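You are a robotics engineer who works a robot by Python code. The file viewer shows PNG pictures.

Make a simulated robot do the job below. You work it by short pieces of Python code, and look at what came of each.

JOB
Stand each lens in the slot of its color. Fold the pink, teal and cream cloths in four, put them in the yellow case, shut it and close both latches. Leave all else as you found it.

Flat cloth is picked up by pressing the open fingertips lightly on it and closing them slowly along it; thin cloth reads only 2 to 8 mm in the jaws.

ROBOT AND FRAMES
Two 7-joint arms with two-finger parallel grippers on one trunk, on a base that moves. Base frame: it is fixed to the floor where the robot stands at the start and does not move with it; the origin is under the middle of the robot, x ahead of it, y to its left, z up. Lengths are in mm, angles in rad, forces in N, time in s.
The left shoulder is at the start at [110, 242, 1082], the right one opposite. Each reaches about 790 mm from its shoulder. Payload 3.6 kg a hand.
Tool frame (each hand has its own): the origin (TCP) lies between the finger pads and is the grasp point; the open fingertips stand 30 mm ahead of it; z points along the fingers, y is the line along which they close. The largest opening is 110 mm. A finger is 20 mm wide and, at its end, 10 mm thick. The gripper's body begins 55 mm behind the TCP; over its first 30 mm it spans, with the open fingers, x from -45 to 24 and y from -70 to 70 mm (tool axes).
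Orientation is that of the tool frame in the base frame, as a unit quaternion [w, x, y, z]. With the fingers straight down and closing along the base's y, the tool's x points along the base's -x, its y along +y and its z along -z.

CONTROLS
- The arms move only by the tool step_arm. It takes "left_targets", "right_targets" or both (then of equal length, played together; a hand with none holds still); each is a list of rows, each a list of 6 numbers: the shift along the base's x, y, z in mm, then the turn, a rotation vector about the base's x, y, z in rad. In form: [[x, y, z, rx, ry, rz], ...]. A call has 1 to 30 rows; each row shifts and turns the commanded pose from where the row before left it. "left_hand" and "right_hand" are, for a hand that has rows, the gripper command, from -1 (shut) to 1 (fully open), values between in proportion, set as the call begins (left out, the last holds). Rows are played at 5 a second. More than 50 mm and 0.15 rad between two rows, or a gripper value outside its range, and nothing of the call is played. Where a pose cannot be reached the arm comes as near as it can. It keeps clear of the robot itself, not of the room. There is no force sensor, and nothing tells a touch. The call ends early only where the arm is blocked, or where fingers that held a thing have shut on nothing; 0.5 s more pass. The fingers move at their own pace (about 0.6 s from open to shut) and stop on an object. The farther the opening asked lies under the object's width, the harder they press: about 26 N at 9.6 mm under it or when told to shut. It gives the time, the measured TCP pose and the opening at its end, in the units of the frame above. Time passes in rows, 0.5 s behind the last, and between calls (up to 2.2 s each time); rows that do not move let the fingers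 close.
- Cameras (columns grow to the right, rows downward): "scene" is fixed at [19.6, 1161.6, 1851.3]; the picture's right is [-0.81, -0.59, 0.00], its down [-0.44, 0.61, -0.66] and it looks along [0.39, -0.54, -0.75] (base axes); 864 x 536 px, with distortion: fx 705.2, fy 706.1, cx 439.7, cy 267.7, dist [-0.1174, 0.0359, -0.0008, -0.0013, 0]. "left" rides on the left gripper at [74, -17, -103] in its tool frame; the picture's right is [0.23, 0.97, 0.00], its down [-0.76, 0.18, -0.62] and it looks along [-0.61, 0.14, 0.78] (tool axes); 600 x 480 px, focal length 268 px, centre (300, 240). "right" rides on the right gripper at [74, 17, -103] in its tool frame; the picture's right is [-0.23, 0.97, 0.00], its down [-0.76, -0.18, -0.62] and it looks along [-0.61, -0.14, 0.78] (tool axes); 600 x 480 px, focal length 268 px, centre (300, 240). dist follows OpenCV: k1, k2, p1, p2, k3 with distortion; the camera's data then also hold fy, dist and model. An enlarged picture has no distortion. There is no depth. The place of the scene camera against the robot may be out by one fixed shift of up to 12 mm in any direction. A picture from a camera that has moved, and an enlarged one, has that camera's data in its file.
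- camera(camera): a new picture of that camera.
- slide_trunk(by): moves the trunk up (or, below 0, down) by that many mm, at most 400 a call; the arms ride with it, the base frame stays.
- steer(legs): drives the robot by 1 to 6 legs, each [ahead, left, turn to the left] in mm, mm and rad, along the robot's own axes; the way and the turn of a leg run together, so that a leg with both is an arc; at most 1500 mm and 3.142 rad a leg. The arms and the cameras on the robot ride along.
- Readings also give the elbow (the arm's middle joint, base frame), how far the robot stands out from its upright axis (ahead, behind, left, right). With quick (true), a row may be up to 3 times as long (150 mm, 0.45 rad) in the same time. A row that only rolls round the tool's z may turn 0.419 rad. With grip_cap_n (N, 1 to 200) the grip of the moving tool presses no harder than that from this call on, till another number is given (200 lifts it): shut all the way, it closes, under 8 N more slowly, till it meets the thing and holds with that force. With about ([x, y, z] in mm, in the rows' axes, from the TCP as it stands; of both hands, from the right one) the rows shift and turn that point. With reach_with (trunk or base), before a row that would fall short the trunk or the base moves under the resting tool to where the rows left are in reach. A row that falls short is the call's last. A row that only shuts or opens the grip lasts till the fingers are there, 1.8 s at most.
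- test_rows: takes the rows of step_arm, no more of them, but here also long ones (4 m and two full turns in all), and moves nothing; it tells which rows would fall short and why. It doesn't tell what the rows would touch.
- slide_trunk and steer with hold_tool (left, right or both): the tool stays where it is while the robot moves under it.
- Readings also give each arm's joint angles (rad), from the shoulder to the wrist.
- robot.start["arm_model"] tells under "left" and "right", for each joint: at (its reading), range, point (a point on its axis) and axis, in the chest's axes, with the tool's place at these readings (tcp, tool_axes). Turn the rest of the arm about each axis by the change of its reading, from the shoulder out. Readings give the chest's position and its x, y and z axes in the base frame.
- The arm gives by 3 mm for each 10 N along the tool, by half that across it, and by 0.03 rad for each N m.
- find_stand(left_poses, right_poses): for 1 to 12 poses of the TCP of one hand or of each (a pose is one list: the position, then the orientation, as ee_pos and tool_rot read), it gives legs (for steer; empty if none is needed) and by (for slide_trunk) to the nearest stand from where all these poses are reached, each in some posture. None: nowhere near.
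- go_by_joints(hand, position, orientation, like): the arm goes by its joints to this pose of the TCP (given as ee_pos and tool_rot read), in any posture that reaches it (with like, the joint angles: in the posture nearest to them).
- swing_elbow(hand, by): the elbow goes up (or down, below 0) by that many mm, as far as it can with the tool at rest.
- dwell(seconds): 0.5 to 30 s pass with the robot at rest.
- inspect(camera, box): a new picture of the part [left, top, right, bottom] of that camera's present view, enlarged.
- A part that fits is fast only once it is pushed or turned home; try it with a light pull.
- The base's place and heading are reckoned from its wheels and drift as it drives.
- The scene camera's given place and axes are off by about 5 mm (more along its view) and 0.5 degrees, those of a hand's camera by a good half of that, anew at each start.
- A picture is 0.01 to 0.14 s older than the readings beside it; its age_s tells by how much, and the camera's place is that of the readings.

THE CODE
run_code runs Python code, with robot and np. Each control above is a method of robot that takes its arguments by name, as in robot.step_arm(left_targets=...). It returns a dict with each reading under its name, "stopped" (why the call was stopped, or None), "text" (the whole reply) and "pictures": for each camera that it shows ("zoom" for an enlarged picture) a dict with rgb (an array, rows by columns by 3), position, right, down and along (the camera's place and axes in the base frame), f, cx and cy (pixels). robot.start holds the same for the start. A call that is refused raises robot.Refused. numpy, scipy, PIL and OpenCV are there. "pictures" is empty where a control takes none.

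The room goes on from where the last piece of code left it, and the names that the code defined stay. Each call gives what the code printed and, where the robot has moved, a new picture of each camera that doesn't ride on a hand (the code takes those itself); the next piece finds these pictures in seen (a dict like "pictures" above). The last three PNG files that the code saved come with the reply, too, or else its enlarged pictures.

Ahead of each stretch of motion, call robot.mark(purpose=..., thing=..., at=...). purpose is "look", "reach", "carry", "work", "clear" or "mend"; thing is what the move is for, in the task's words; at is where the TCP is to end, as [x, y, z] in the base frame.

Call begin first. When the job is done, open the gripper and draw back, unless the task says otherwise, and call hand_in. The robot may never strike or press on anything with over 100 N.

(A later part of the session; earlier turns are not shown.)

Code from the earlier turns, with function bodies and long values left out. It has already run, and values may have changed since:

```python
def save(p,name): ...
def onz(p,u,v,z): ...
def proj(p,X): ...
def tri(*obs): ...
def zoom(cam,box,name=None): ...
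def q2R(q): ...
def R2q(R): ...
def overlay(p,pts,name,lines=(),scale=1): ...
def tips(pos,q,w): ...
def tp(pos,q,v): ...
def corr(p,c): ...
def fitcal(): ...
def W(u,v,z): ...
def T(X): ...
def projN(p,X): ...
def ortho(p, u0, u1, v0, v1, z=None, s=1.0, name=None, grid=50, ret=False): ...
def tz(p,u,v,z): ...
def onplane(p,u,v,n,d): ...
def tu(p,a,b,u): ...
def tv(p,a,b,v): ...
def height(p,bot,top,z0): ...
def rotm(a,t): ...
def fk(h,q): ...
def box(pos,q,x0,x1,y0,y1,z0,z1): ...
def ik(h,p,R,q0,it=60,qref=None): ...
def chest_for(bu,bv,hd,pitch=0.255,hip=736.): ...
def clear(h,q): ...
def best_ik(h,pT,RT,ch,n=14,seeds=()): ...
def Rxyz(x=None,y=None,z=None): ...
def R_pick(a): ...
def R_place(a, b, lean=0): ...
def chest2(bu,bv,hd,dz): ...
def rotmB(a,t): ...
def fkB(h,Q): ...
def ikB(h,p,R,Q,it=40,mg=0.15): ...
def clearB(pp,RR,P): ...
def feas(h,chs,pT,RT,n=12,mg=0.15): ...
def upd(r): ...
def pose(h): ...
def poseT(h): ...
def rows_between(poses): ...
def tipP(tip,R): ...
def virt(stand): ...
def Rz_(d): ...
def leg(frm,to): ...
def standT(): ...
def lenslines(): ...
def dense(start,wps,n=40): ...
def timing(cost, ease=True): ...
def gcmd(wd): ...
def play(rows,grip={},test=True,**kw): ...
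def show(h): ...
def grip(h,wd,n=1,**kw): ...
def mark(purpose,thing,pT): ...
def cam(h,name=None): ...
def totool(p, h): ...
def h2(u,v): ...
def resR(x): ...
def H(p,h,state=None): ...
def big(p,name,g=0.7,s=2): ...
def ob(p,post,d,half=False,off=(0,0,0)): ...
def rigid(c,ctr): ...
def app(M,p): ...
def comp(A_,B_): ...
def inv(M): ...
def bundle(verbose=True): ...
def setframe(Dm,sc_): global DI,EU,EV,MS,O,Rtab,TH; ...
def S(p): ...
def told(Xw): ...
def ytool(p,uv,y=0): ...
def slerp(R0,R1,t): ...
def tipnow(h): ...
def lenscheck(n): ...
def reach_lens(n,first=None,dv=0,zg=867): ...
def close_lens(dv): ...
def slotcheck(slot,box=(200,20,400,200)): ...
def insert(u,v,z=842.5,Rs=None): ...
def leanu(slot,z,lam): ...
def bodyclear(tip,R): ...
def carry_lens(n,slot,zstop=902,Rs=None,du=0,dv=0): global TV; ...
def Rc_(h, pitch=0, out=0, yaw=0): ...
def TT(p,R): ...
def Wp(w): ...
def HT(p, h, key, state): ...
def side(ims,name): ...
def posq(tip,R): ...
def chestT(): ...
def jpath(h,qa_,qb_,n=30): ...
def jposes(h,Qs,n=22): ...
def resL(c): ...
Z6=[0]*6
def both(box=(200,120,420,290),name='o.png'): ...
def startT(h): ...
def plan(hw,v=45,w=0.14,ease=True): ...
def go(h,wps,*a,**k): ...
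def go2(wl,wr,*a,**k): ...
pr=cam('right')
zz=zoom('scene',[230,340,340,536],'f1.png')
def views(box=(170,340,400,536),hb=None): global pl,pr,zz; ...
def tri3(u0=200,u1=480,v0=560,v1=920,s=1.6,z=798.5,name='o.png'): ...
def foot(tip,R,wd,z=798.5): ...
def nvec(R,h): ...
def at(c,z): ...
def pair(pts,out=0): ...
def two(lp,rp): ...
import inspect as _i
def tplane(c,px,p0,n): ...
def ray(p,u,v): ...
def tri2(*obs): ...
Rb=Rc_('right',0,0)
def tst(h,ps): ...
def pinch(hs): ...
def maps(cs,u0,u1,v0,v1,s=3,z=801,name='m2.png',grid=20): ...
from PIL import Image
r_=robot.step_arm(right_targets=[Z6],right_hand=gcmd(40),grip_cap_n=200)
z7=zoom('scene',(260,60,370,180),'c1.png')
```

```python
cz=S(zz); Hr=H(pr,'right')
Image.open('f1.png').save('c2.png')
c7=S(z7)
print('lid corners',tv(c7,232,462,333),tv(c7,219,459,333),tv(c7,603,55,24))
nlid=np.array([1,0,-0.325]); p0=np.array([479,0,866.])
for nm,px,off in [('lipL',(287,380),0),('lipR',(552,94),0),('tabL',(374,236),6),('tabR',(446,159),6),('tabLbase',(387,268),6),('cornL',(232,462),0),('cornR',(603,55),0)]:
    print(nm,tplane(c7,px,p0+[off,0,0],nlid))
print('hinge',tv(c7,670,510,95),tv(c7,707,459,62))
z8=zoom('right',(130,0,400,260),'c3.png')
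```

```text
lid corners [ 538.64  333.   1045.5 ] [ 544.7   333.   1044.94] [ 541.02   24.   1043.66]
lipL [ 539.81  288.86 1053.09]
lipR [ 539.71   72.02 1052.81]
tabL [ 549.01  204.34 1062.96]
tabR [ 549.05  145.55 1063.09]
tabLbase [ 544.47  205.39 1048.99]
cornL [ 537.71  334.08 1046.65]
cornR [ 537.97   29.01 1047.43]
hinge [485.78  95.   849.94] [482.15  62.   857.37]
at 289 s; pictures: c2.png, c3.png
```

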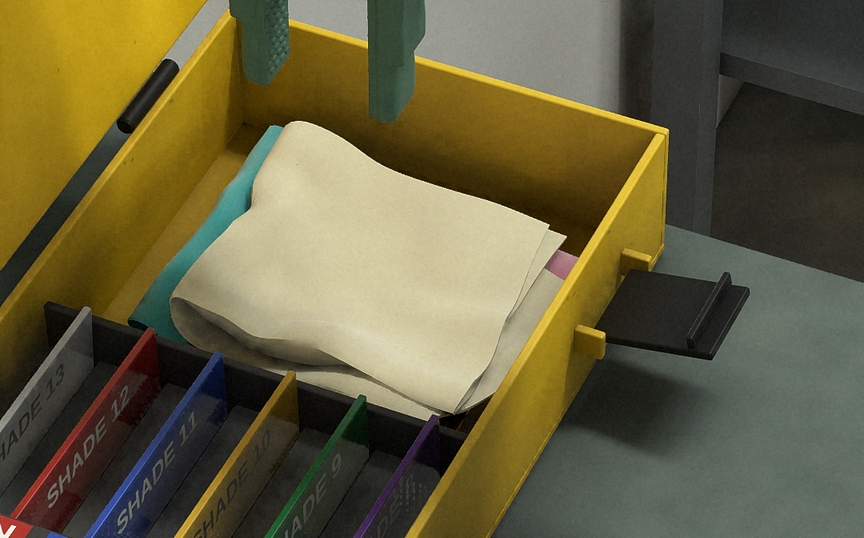

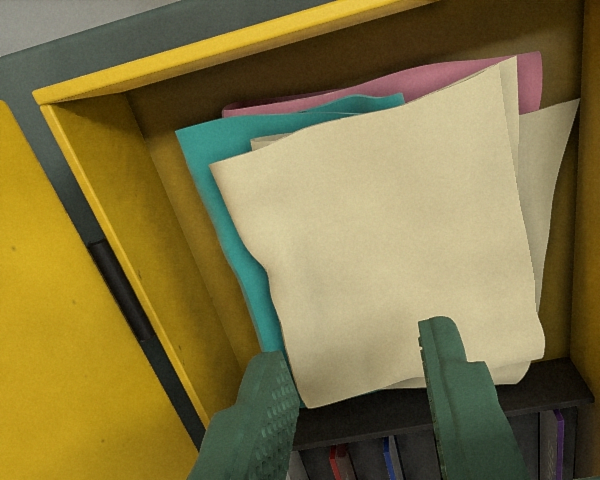

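```python
print(tri2((cz,(295,122)),(H(z8,'right'),(213,164))), tri2((cz,(174,300)),(H(z8,'right'),(303,405))))
HG=np.array([479.,861.])
def cage(th,p,s_=18,t_=0,v_=176,r_=215):
    th_=np.radians(th); pr_=np.radians(p)
    d_=np.array([-np.cos(th_),np.sin(th_)]); n2=np.array([np.sin(th_),np.cos(th_)])
    Q=HG+r_*d_+6*n2
    f_=np.array([np.sin(pr_),-np.cos(pr_)]); y_=np.array([np.cos(pr_),np.sin(pr_)])
    c_=Q+s_*f_-t_*y_
    return tipP([c_[0],v_,c_[1]],Rc_('right',p,0))
print(cage(108,35,0,0)[0]+30*Rc_('right',35,0)[:,2])
path=[tipP([400,130,1000],Rc_('right',15,0)),tipP([470,165,1085],Rc_('right',30,0)),cage(108,35,-25,19),cage(108,35,18,19)]+[cage(th,p,17,t_) for th,p,t_ in [(98,38,17),(88,41,12),(75,45,6),(60,50,0),(45,55,0),(30,60,0),(15,63,0),(0,65,0)]]
print(tst('right',path))
```

```text
(array([429.34,  58.03, 842.78]), [1.5, 1.5]) (array([428.41, 167.21, 842.14]), [0.6, 0.6])
[ 551.14  176.   1063.62]
every row is in reach
at 289 s; pictures: scene
```

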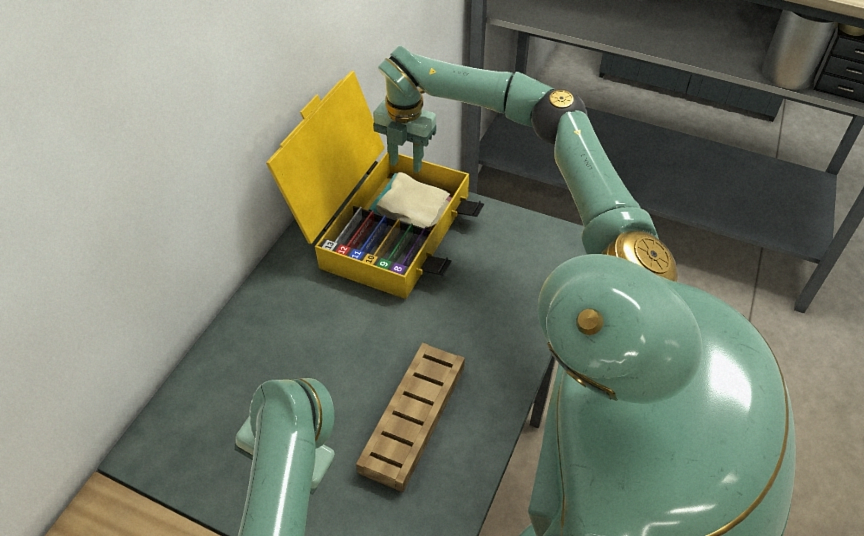

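```python
mark('reach','lid of the yellow case',cage(108,35,18,19)[0])
go('right',[tipP([405,130,1000],Rc_('right',15,0)),tipP([465,165,1080],Rc_('right',30,0)),cage(108,35,-22,19)],grip=50,v=40)
views((280,30,400,150))
big(pr,'r.png',0.8)
```

```text
right t 290.6 tcp [ 506.7  175.6 1095.5] tip [ 523.8  175.5 1070.8] w 50.2 q [ 2.3   0.95 -1.78  1.01 -1.98  1.5   1.32] elbow [ 123.  153. 1166.] chest z 1084.4
   err [ 1.  -0.4  0.2] [ 0.04  0.29 -0.23]
at 291 s; pictures: scene, o.png, f1.png, r.png
```

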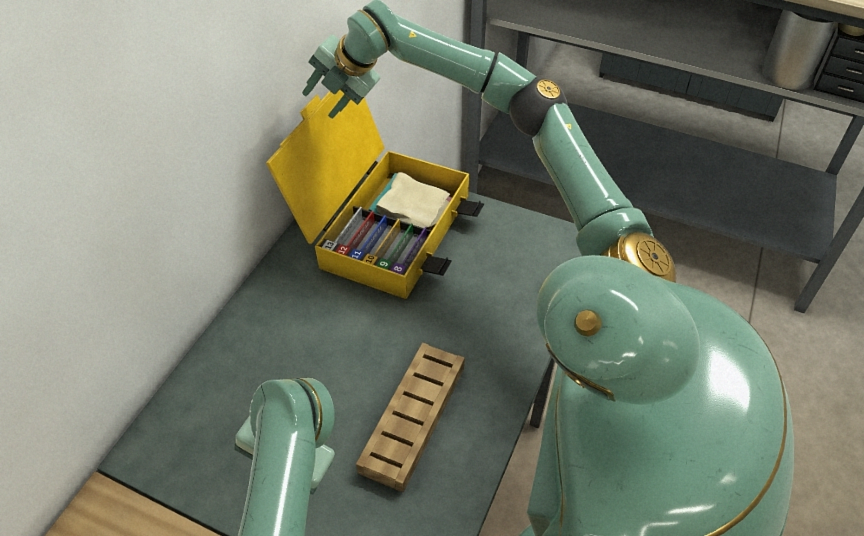

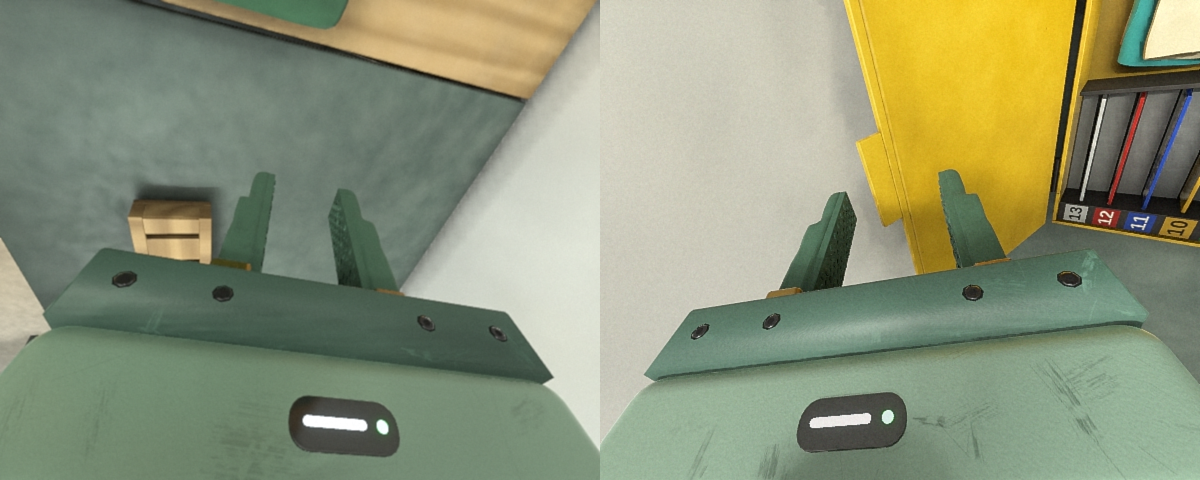

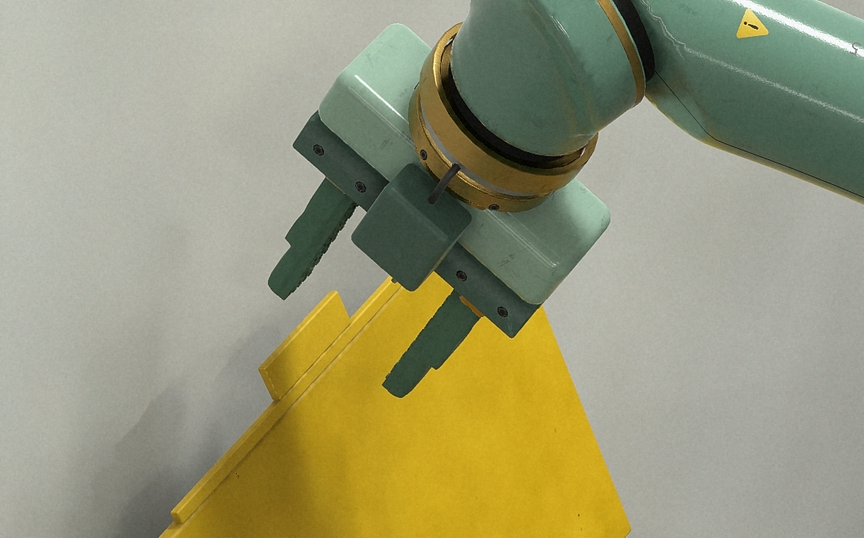

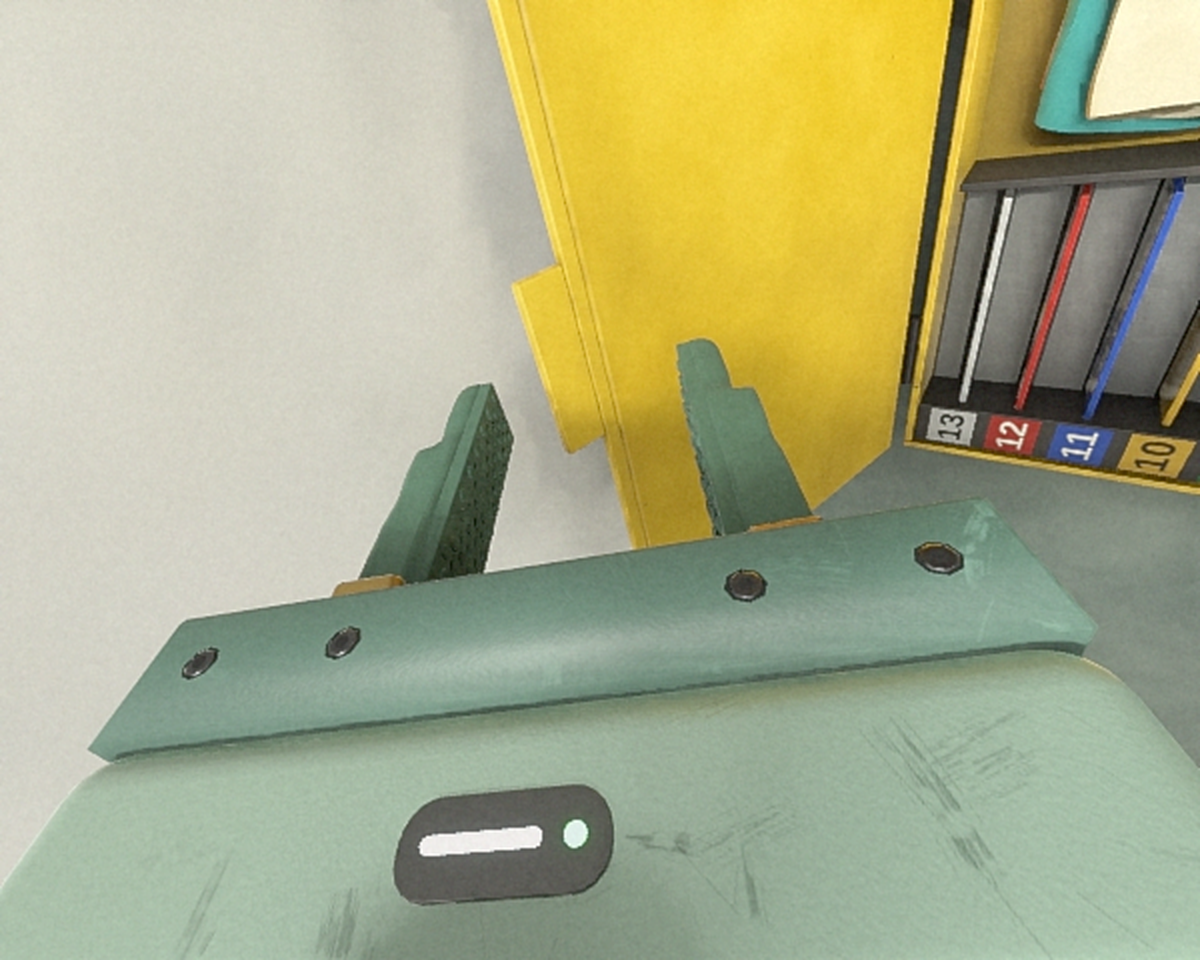

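```python
cz=S(zz); Hr=H(pr,'right')
print('tabR',tri2((cz,(333,291)),(Hr,h2(514,286))))
print('tabL',tri2((cz,(261,368)),(Hr,h2(568,453))))
print('tabLbase',tri2((cz,(275,400)),(Hr,h2(604,436))))
print('tabRbase',tri2((cz,(350,318)),(Hr,h2(558,265))))
z9=zoom('scene',(280,180,400,280),'c1.png')
z10=zoom('right',(400,120,520,260),'c2.png')
```

```text
tabR (array([ 548.15,  148.72, 1064.72]), [1.1, 1.1])
tabL (array([ 548.24,  207.58, 1064.78]), [0.8, 0.8])
tabLbase (array([ 542.81,  208.87, 1051.04]), [1.0, 1.0])
tabRbase (array([ 541.83,  147.89, 1052.21]), [1.3, 1.3])
at 291 s; pictures: c1.png, c2.png
```

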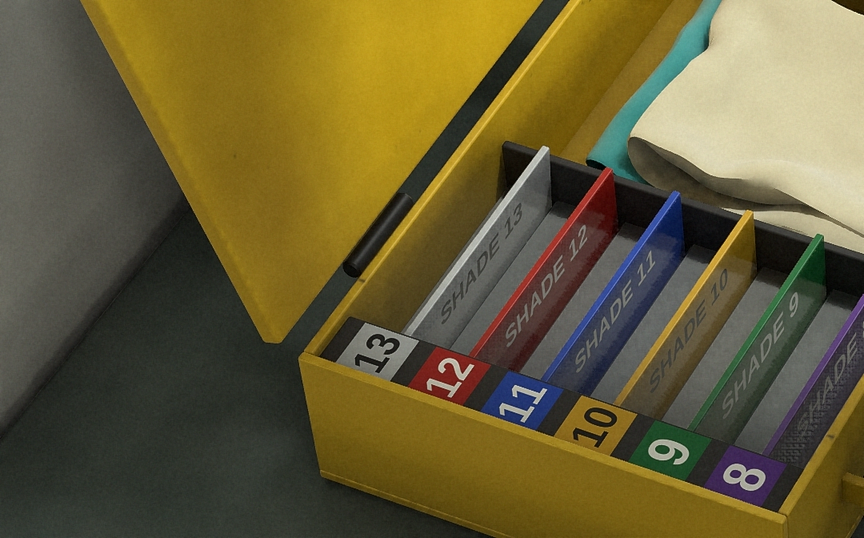

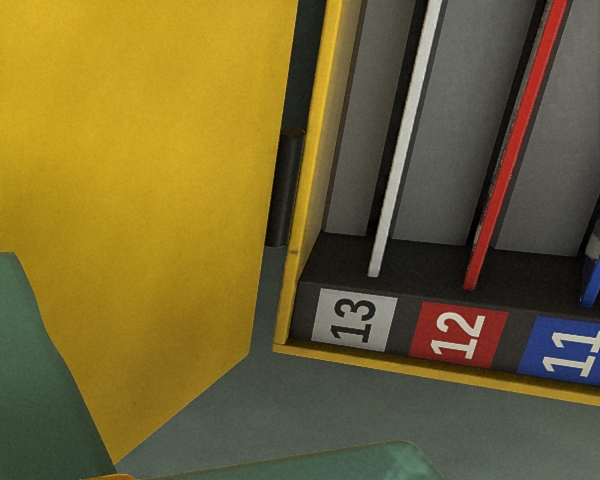

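```python
print('hinge',tri2((S(z9),(352,270)),(H(z10,'right'),(277,242))), 'case corner',tri2((S(z9),(299,357)),(H(z10,'right'),(274,352))),'lid corner',tri2((S(z9),(278,342)),(H(z10,'right'),(250,353))))
mark('work','lid of the yellow case',cage(0,65,15,0,178)[0])
go('right',[cage(108,35,17,20,178)]+[cage(th,p,17,t_,178) for th,p,t_ in [(100,37,19),(90,40,17),(80,43,12),(70,46,6)]],v=14)
views((300,30,440,170))
big(pr,'r.png',0.8)
```

```text
hinge (array([477.42, 287.7 , 864.21]), [0.8, 0.8]) case corner (array([473.33, 332.46, 864.32]), [0.6, 0.6]) lid corner (array([480.88, 332.04, 868.07]), [1.2, 1.2])
right t 293.8 tcp [ 397.5  178.3 1070. ] tip [ 419.1  178.3 1049.2] w 50.2 q [ 2.31  1.45 -1.71  1.81 -2.22  1.4   1.7 ] elbow [   9.   68. 1108.] chest z 1084.4
   err [-0.1  0.3  0.2] [ 0.13 -0.1  -0.05]
at 294 s; pictures: scene, o.png, f1.png, r.png
```

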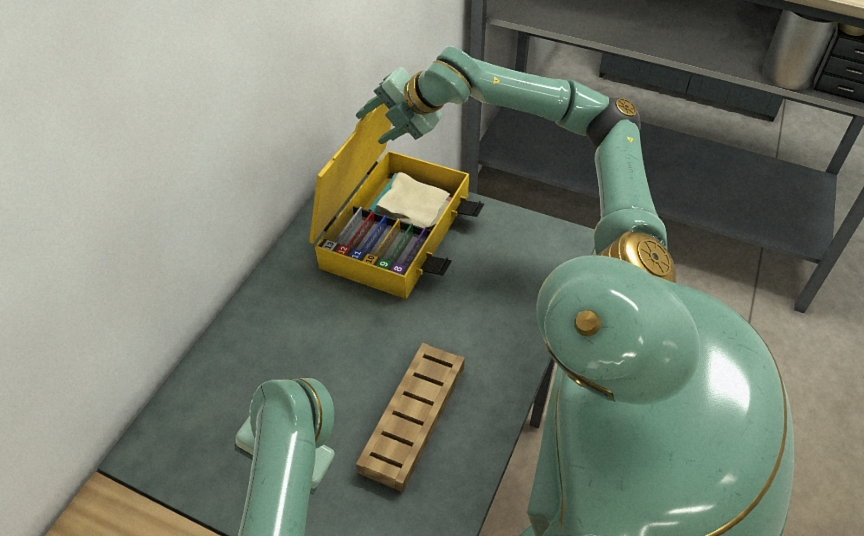

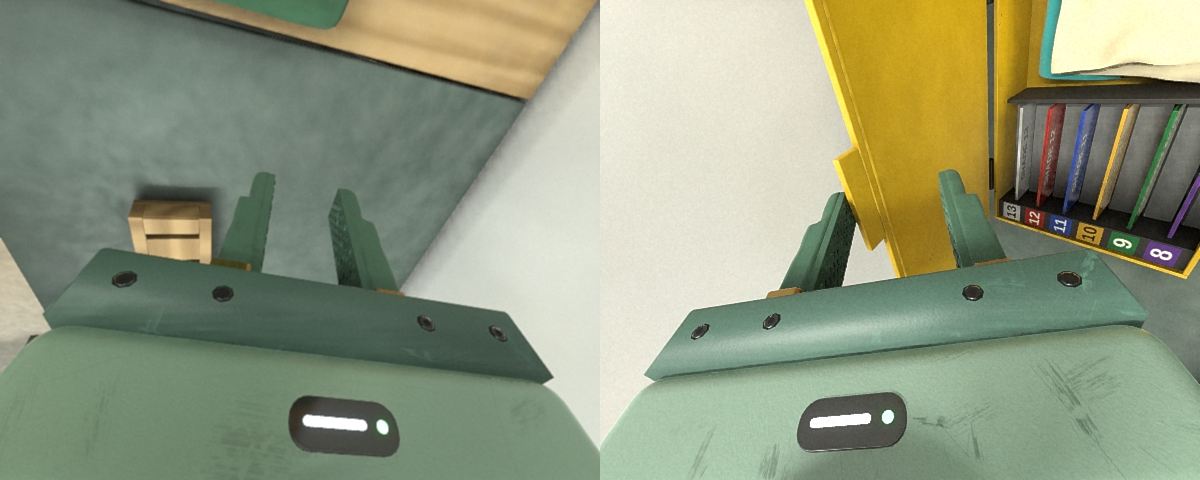

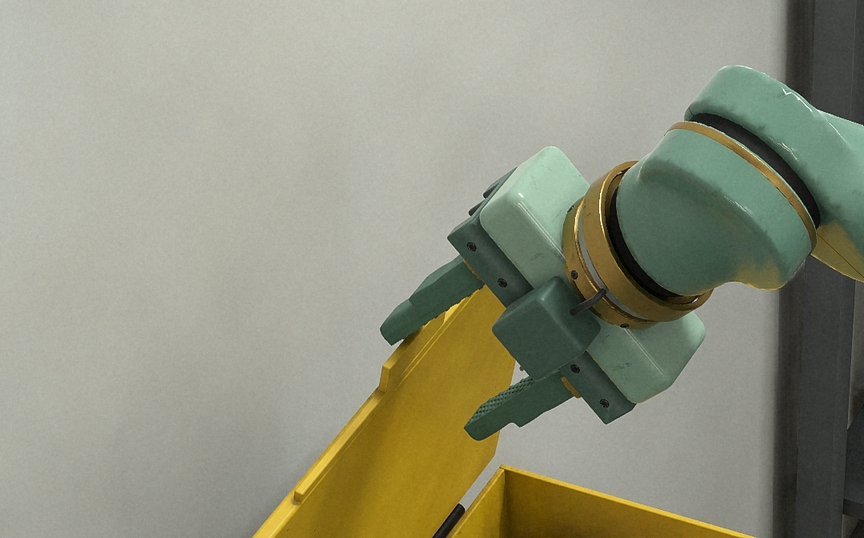

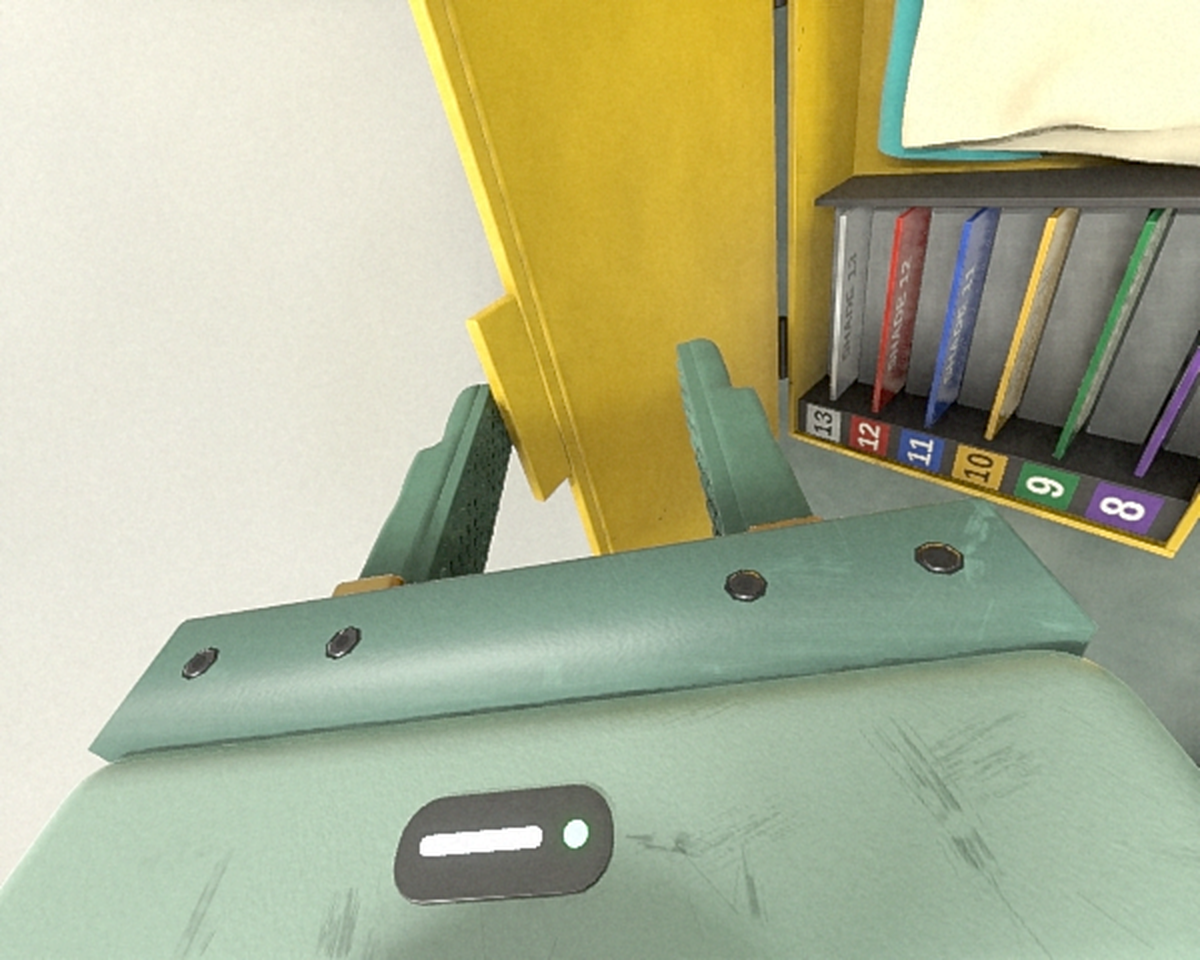

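```python
cz=S(zz); Hr=H(pr,'right')
X_,e_=tri2((cz,(386,365)),(Hr,h2(540,500))); print(X_,e_)
P_,R_=poseT('right'); print((X_-tipnow('right'))@R_)
X2=tv(Hr,*h2(468,321),148.5); print(X2,(X2-tipnow('right'))@R_)
print(np.hypot(X2[0]-477.4,X2[2]-864.2))
```

```text
[ 431.05  207.98 1071.33] [1.5, 1.5]
[-29.71 -24.18  -6.69]
[ 427.33  148.5  1071.71] [ 29.77 -22.01  -9.69]
213.46341290112426
at 294 s; pictures: none, as the robot has not moved
```

```python
HG=np.array([477.4,864.2])
pth=[cage(th,p,s_,t_,178,212.7) for th,p,s_,t_ in [(66,46,13,13.5),(56,50,15,13.5),(45,55,15,13.5),(33,60,15,13.5),(22,62,15,12),(12,64,14,10),(2,65,12,8.2)]]
go('right',pth,grip=30,v=16,grip_cap_n=200)
views((380,170,520,300))
big(pr,'r.png',0.8)
```

```text
right t 297.9 tcp [245.6 178.  877.4] tip [272.8 178.  864.7] w 30.0 q [ 2.42  2.29 -2.38  2.38 -2.86  0.7   2.07] elbow [-205.   97.  958.] chest z 1086.5
   err [ 0.4 -0.  -0.4] [-0.14  0.01  0.24]
at 298 s; pictures: scene, o.png, f1.png, r.png
```

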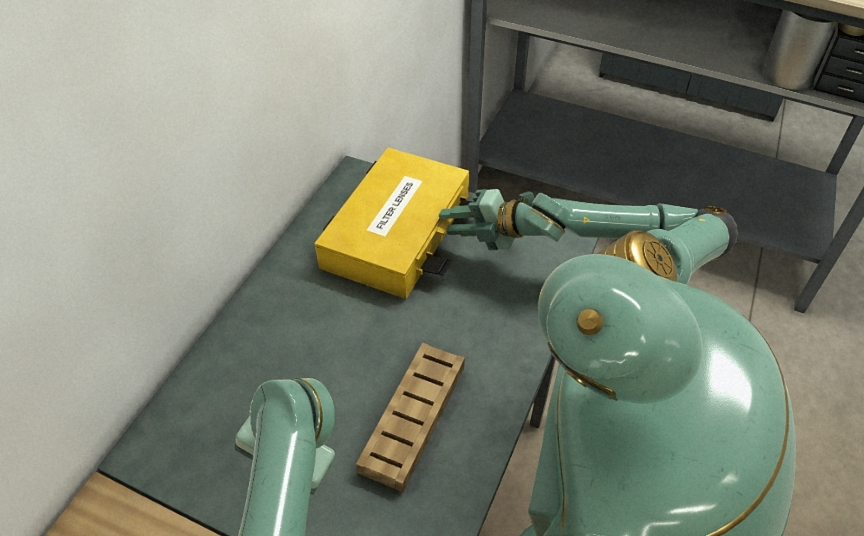

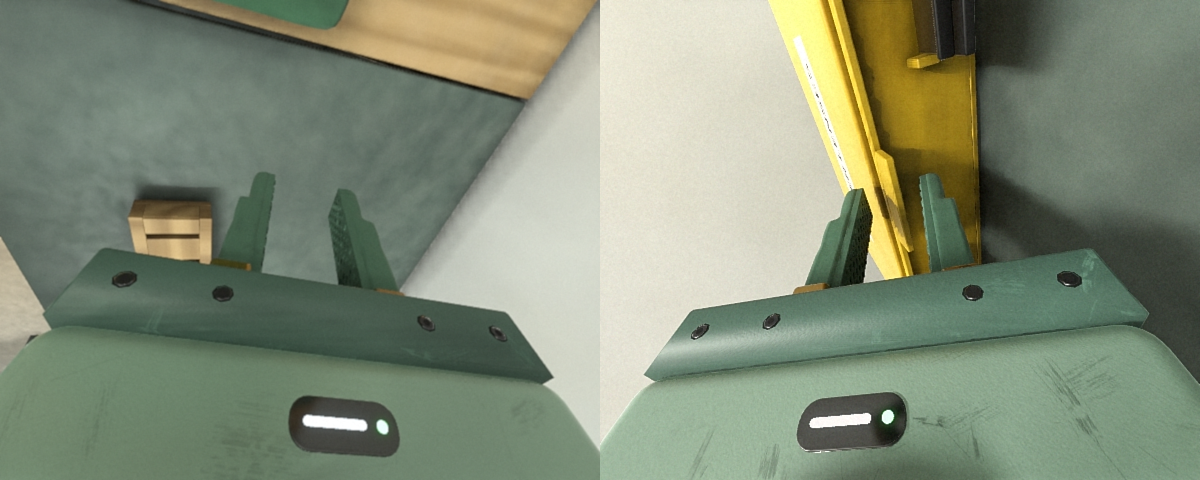

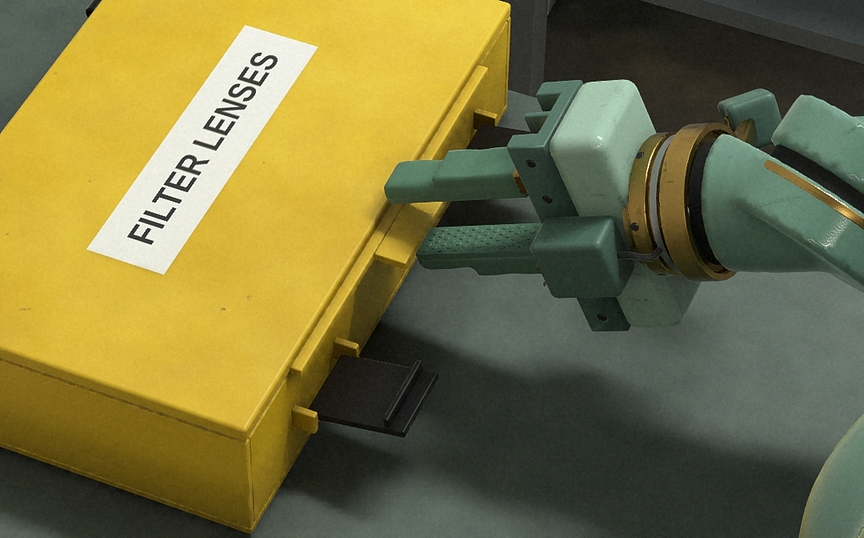

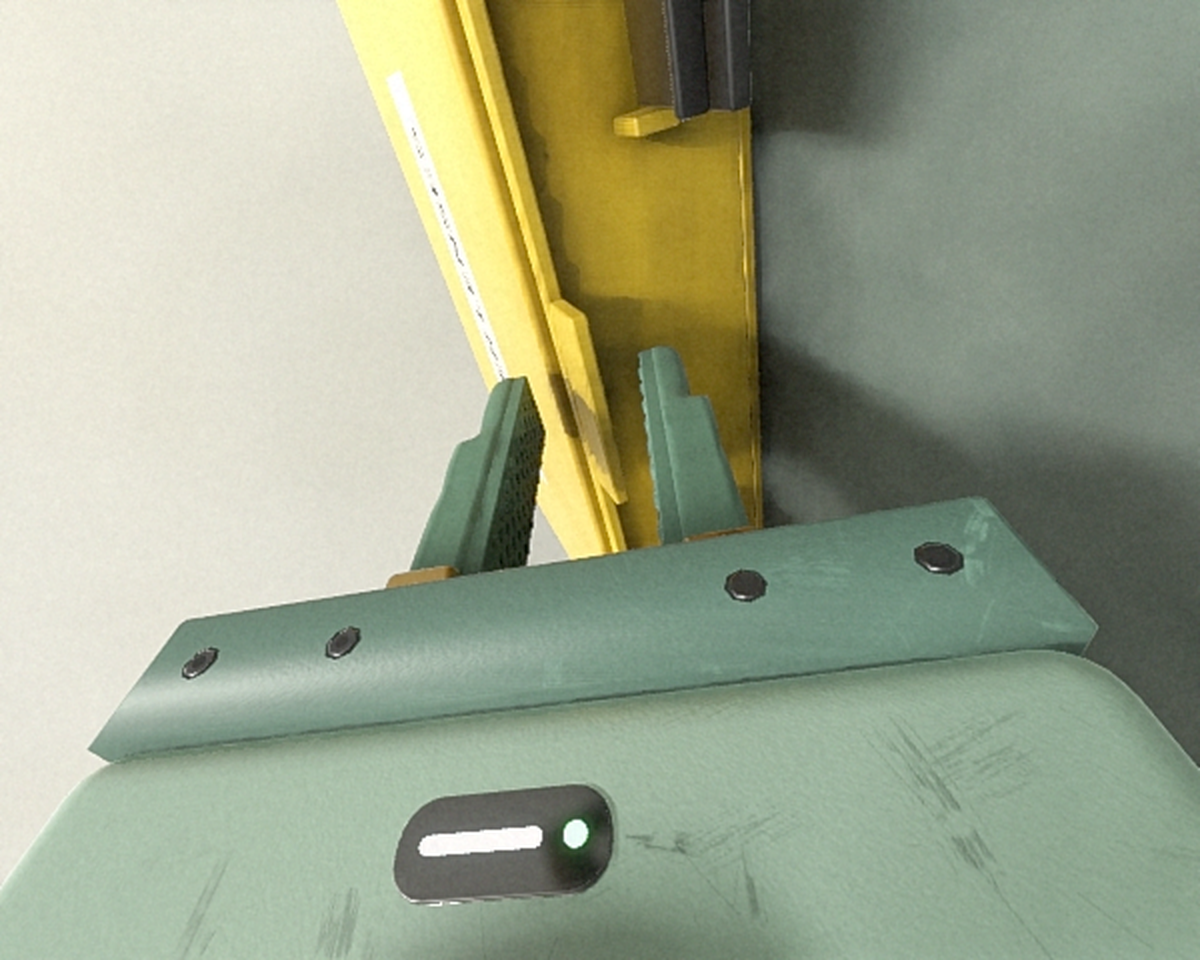

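```python
z11=zoom('scene',(405,235,465,290),'c1.png')
z12=zoom('right',(220,0,400,110),'c2.png')
c11=S(z11)
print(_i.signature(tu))
ortho(S(zz),200,320,20,340,z=840,s=4,name='m.png',grid=20)
```

```text
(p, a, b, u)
at 298 s; pictures: c1.png, c2.png, m.png
```

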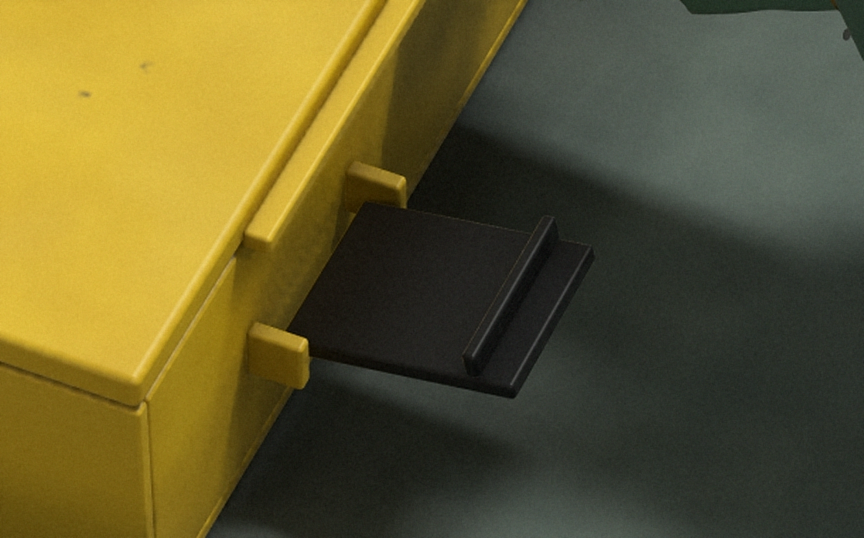

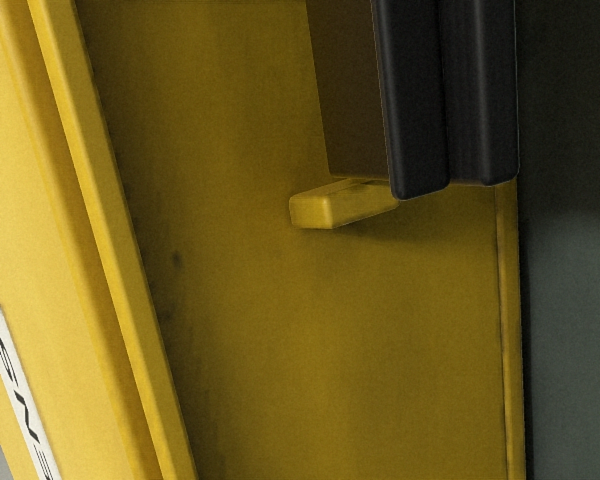

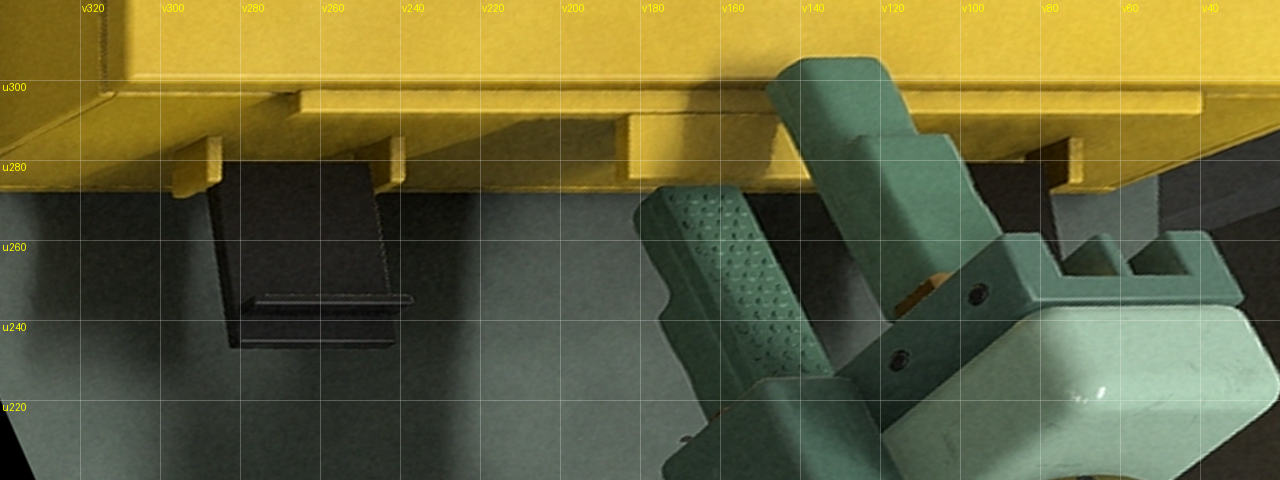

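```python
for nm,px,v_ in [('tip top',(513,387),285),('tip bot',(513,398),285),('rib top',(467,352),285),('rib base',(472,376),285),('base top',(289,329),285),('plate bot near lug',(310,357),285),('lug front top',(304,347),290),('lug front bot',(303,388),290),('lug back top',(251,330),290),('lip top',(268,241),291),('lip bot',(268,250),291),('lid corner top',(137,385),333),('lid corner bot',(140,402),333)]:
    print(nm,tv(c11,px[0],px[1],v_))
H12=H(z12,'right')
for nm,px,v_ in [('tip',(500,184),111),('rib',(402,198),111),('base top',(330,178),111),('lug front top',(328,228),116),('lug back top',(292,226),116)]:
    print('R',nm,tv(H12,px[0],px[1],v_))
```

```text
tip top [232.01 285.   846.17]
tip bot [231.97 285.   843.01]
rib top [241.49 285.   851.82]
rib base [240.43 285.   845.41]
base top [278.49 285.   841.37]
plate bot near lug [274.18 285.   835.23]
lug front top [273.04 290.   843.92]
lug front bot [273.43 290.   831.81]
lug back top [284.12 290.   843.71]
lip top [279.56 291.   872.09]
lip bot [279.61 291.   869.55]
lid corner top [286.72 333.   872.08]
lid corner bot [286.27 333.   867.5 ]
R tip [177.39 111.   878.84]
R rib [181.63 111.   880.42]
R base top [196.4  111.   875.83]
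R lug front top [217.26 116.   865.89]
R lug back top [224.33 116.   865.56]
at 298 s; pictures: none, as the robot has not moved
```

```python
PV=np.array([278.5,838.])
def lat(ph,v0,p=55,r_=37,off=2.):
    a_=np.radians(ph); pr_=np.radians(p)
    C_=PV+r_*np.array([-np.cos(a_),np.sin(a_)])-off*np.array([np.sin(a_),np.cos(a_)])
    c_=C_-10*np.array([np.cos(pr_),np.sin(pr_)])
    return tipP([c_[0],v0,c_[1]],Rc_('right',p,0))
R55=Rc_('right',55,0)
p1=[tipP([240,180,866],Rc_('right',64,0))]
p2=[tipP([212,215,848],Rc_('right',58,0)),tipP([210,262,824],R55),lat(-14,265)]
p3=[lat(ph,265) for ph in (5,25,45,62,76)]
print(tst('right',p1+p2+p3+[lat(92,265)]))
mark('reach','left latch',lat(-14,265)[0])
go('right',p1,v=30,ease=False)
go('right',p2,grip=0,v=25)
views((400,200,520,310))
big(pr,'r.png',0.8)
```

```text
right hand would fall short: row 2, 3, 4, 5, 6, 7, 8, 9, 10 (row 2: joint 4, 5 at its end (1 is at the shoulder); short by 27.0 mm and 0.052 rad; the last pose is in reach with the trunk moved by 50.0 mm; with reach_with the robot looks for a place from which the rows are in reach)
right t 298.6 tcp [211.8 179.7 879.5] tip [238.7 179.8 866.3] w 30.0 q [ 2.29  2.38 -2.29  2.46 -2.81  0.67  2.03] elbow [-240.  109.  970.] chest z 1086.5
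   err [-1.2 -0.3  0.3] [-0.01  0.09  0.25]
TEST: right hand would fall short: row 2, 3, 4, 5 (row 2: joint 4, 5 at its end (1 is at the shoulder); short by 13.0 mm and 0.017 rad; the last pose is in reach with the trunk moved by 50.0 mm; with reach_with the robot looks for a place from which the rows are in reach)
Traceback (most recent call last):
  File "code153", line 14, in <module>
    go('right',p2,grip=0,v=25)
    ~~^^^^^^^^^^^^^^^^^^^^^^^^
  File "code69", line 21, in go
    r=_go(h,wps,*a,**k); CMD[h]=wps[-1]; return r
  File "code19", line 44, in go
    r=play(plan({h:wps},v,w,ease),{} if grip is None else {h:grip},test,**kw); show(h)
  File "code19", line 34, in play
    if 'every row is in reach' not in r['text']: print('TEST:',r['text']); raise RuntimeError('not in reach')
                                                                           ^^^^^^^^^^^^^^^^^^^^^^^^^^^^^^^^^^
RuntimeError: not in reach
at 299 s; pictures: scene
```

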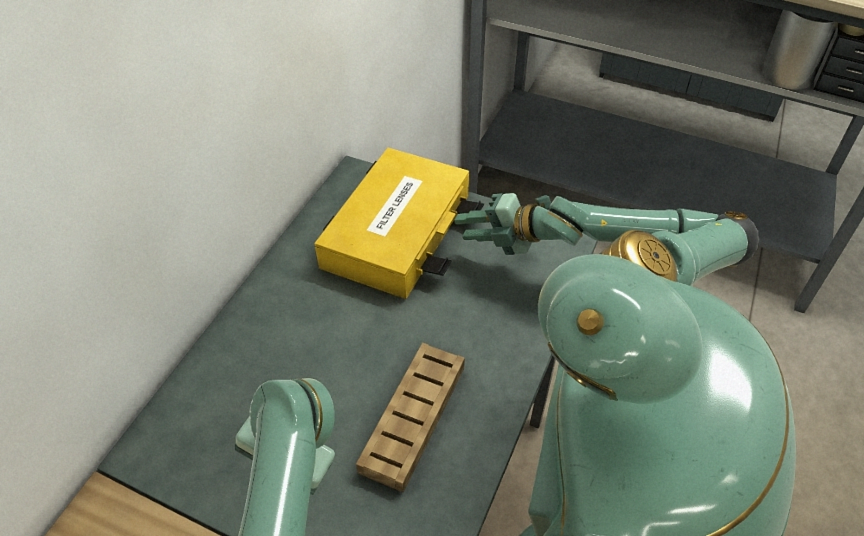

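```python
for v0 in (265,91):
  for p in (30,35,40,45,50):
    Rr_=Rc_('right',p,0)
    ps=[tipP([228,(180+v0)/2,856],Rc_('right',(64+p)/2-4,0)),tipP([216,v0,835],Rr_),lat(-20,v0,p)]+[lat(ph,v0,p) for ph in (5,25,45,62,76,92)]
    print(v0,p,tst('right',ps)[:150])
```

```text
265 30 right hand would fall short: row 1, 2, 3, 4 (row 1: joint 4 at its end (1 is at the shoulder); short by 26.0 mm and 0.209 rad; another posture of the 
265 35 right hand would fall short: row 1, 2, 3, 4, 5, 6, 7 (row 1: joint 4 at its end (1 is at the shoulder); short by 26.0 mm and 0.192 rad; another postur
265 40 right hand would fall short: row 1, 2, 3, 4, 5, 6, 7, 8, 9 (row 1: joint 4, 5 at its end (1 is at the shoulder); short by 27.0 mm and 0.175 rad; anoth
265 45 right hand would fall short: row 1, 2, 3, 4, 5, 6, 7, 8, 9 (row 1: joint 4, 5 at its end (1 is at the shoulder); short by 27.0 mm and 0.14 rad; the la
265 50 right hand would fall short: row 1, 2, 3, 4, 5, 6, 7, 8, 9 (row 1: joint 4, 5 at its end (1 is at the shoulder); short by 27.0 mm and 0.105 rad; the l
91 30 every row is in reach
91 35 every row is in reach
91 40 every row is in reach
91 45 every row is in reach
91 50 every row is in reach
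at 299 s; pictures: scene
```

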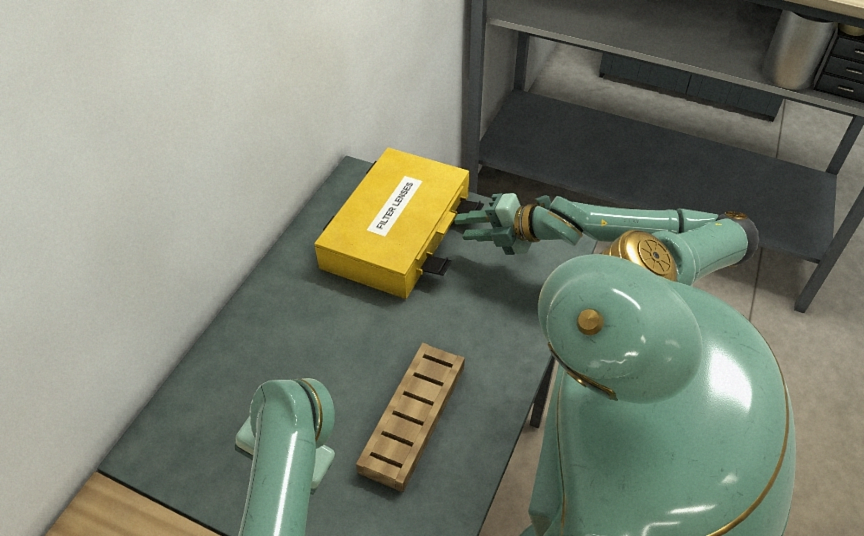

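```python
R50=Rc_('right',50,0)
pA=[tipP([216,135,856],Rc_('right',54,0)),tipP([208,93,830],R50),lat(-14,91,50)]
print(tst('right',pA+[lat(ph,91,50) for ph in (5,25,45,62,76,92)]))
mark('reach','right latch',lat(-14,91,50)[0])
go('right',pA,grip=0,v=25)
views((430,170,530,250))
big(pr,'r.png',0.8)
```

```text
every row is in reach
right t 300.4 tcp [214.3  90.7 838.6] tip [237.4  90.6 819.4] w 0.0 q [ 1.97  2.17 -2.07  2.15 -2.3   0.53  1.83] elbow [-208.   73. 1045.] chest z 1086.5
   err [ 0.6 -0.3 -0.1] [-0.18 -0.26 -0.24]
at 300 s; pictures: scene, o.png, f1.png, r.png
```

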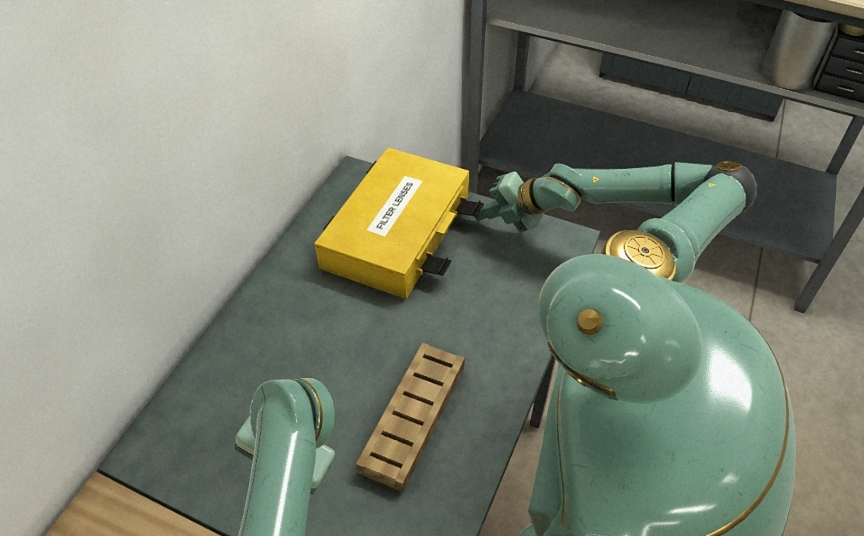

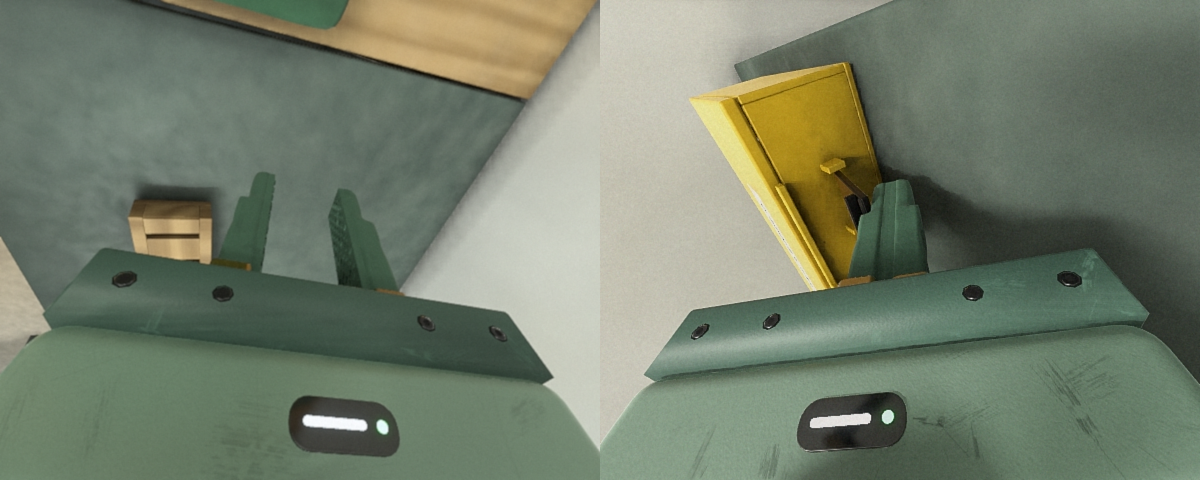

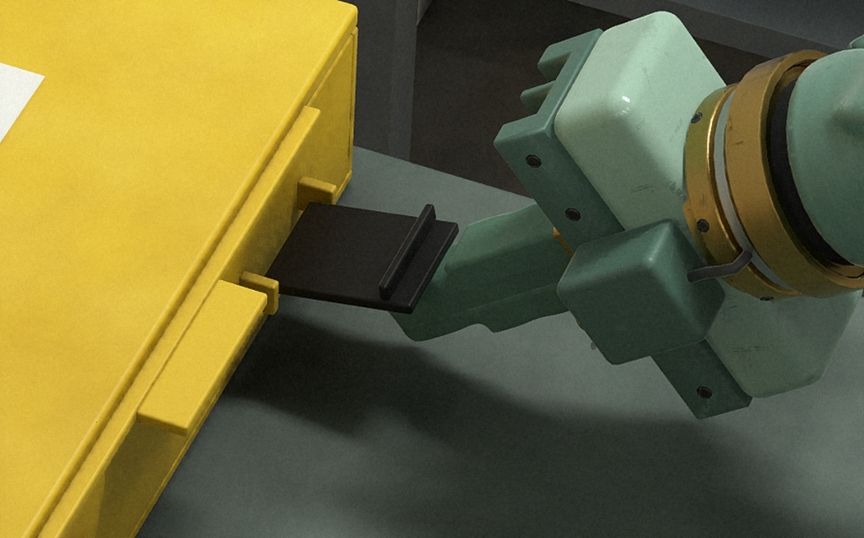

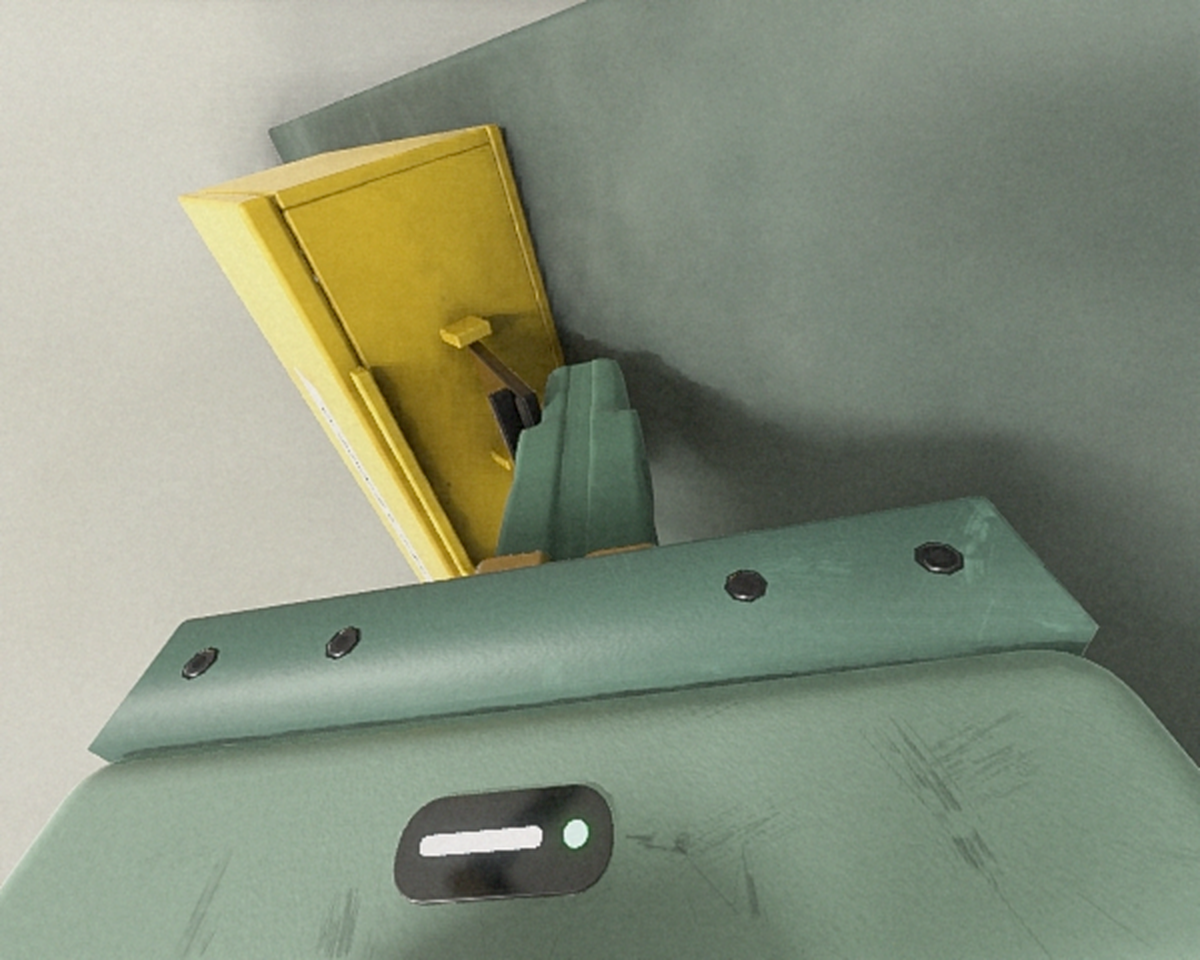

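```python
mark('work','right latch',lat(90,91,50)[0])
go('right',[lat(ph,91,50) for ph in (5,25,45,62,74)],v=9)
views((430,170,500,235))
z12=zoom('right',(170,120,330,260),'c2.png')
big(pr,'r.png',0.8)
```

```text
right t 302.3 tcp [237.   91.9 884.5] tip [260.   91.9 865.2] w 0.0 q [ 1.89  2.12 -1.86  2.15 -2.19  0.63  1.79] elbow [-191.   66. 1065.] chest z 1086.2
   err [ 0.   0.9 -0.1] [ 0.07 -0.   -0.14]
at 302 s; pictures: scene, f1.png, c2.png, r.png
```

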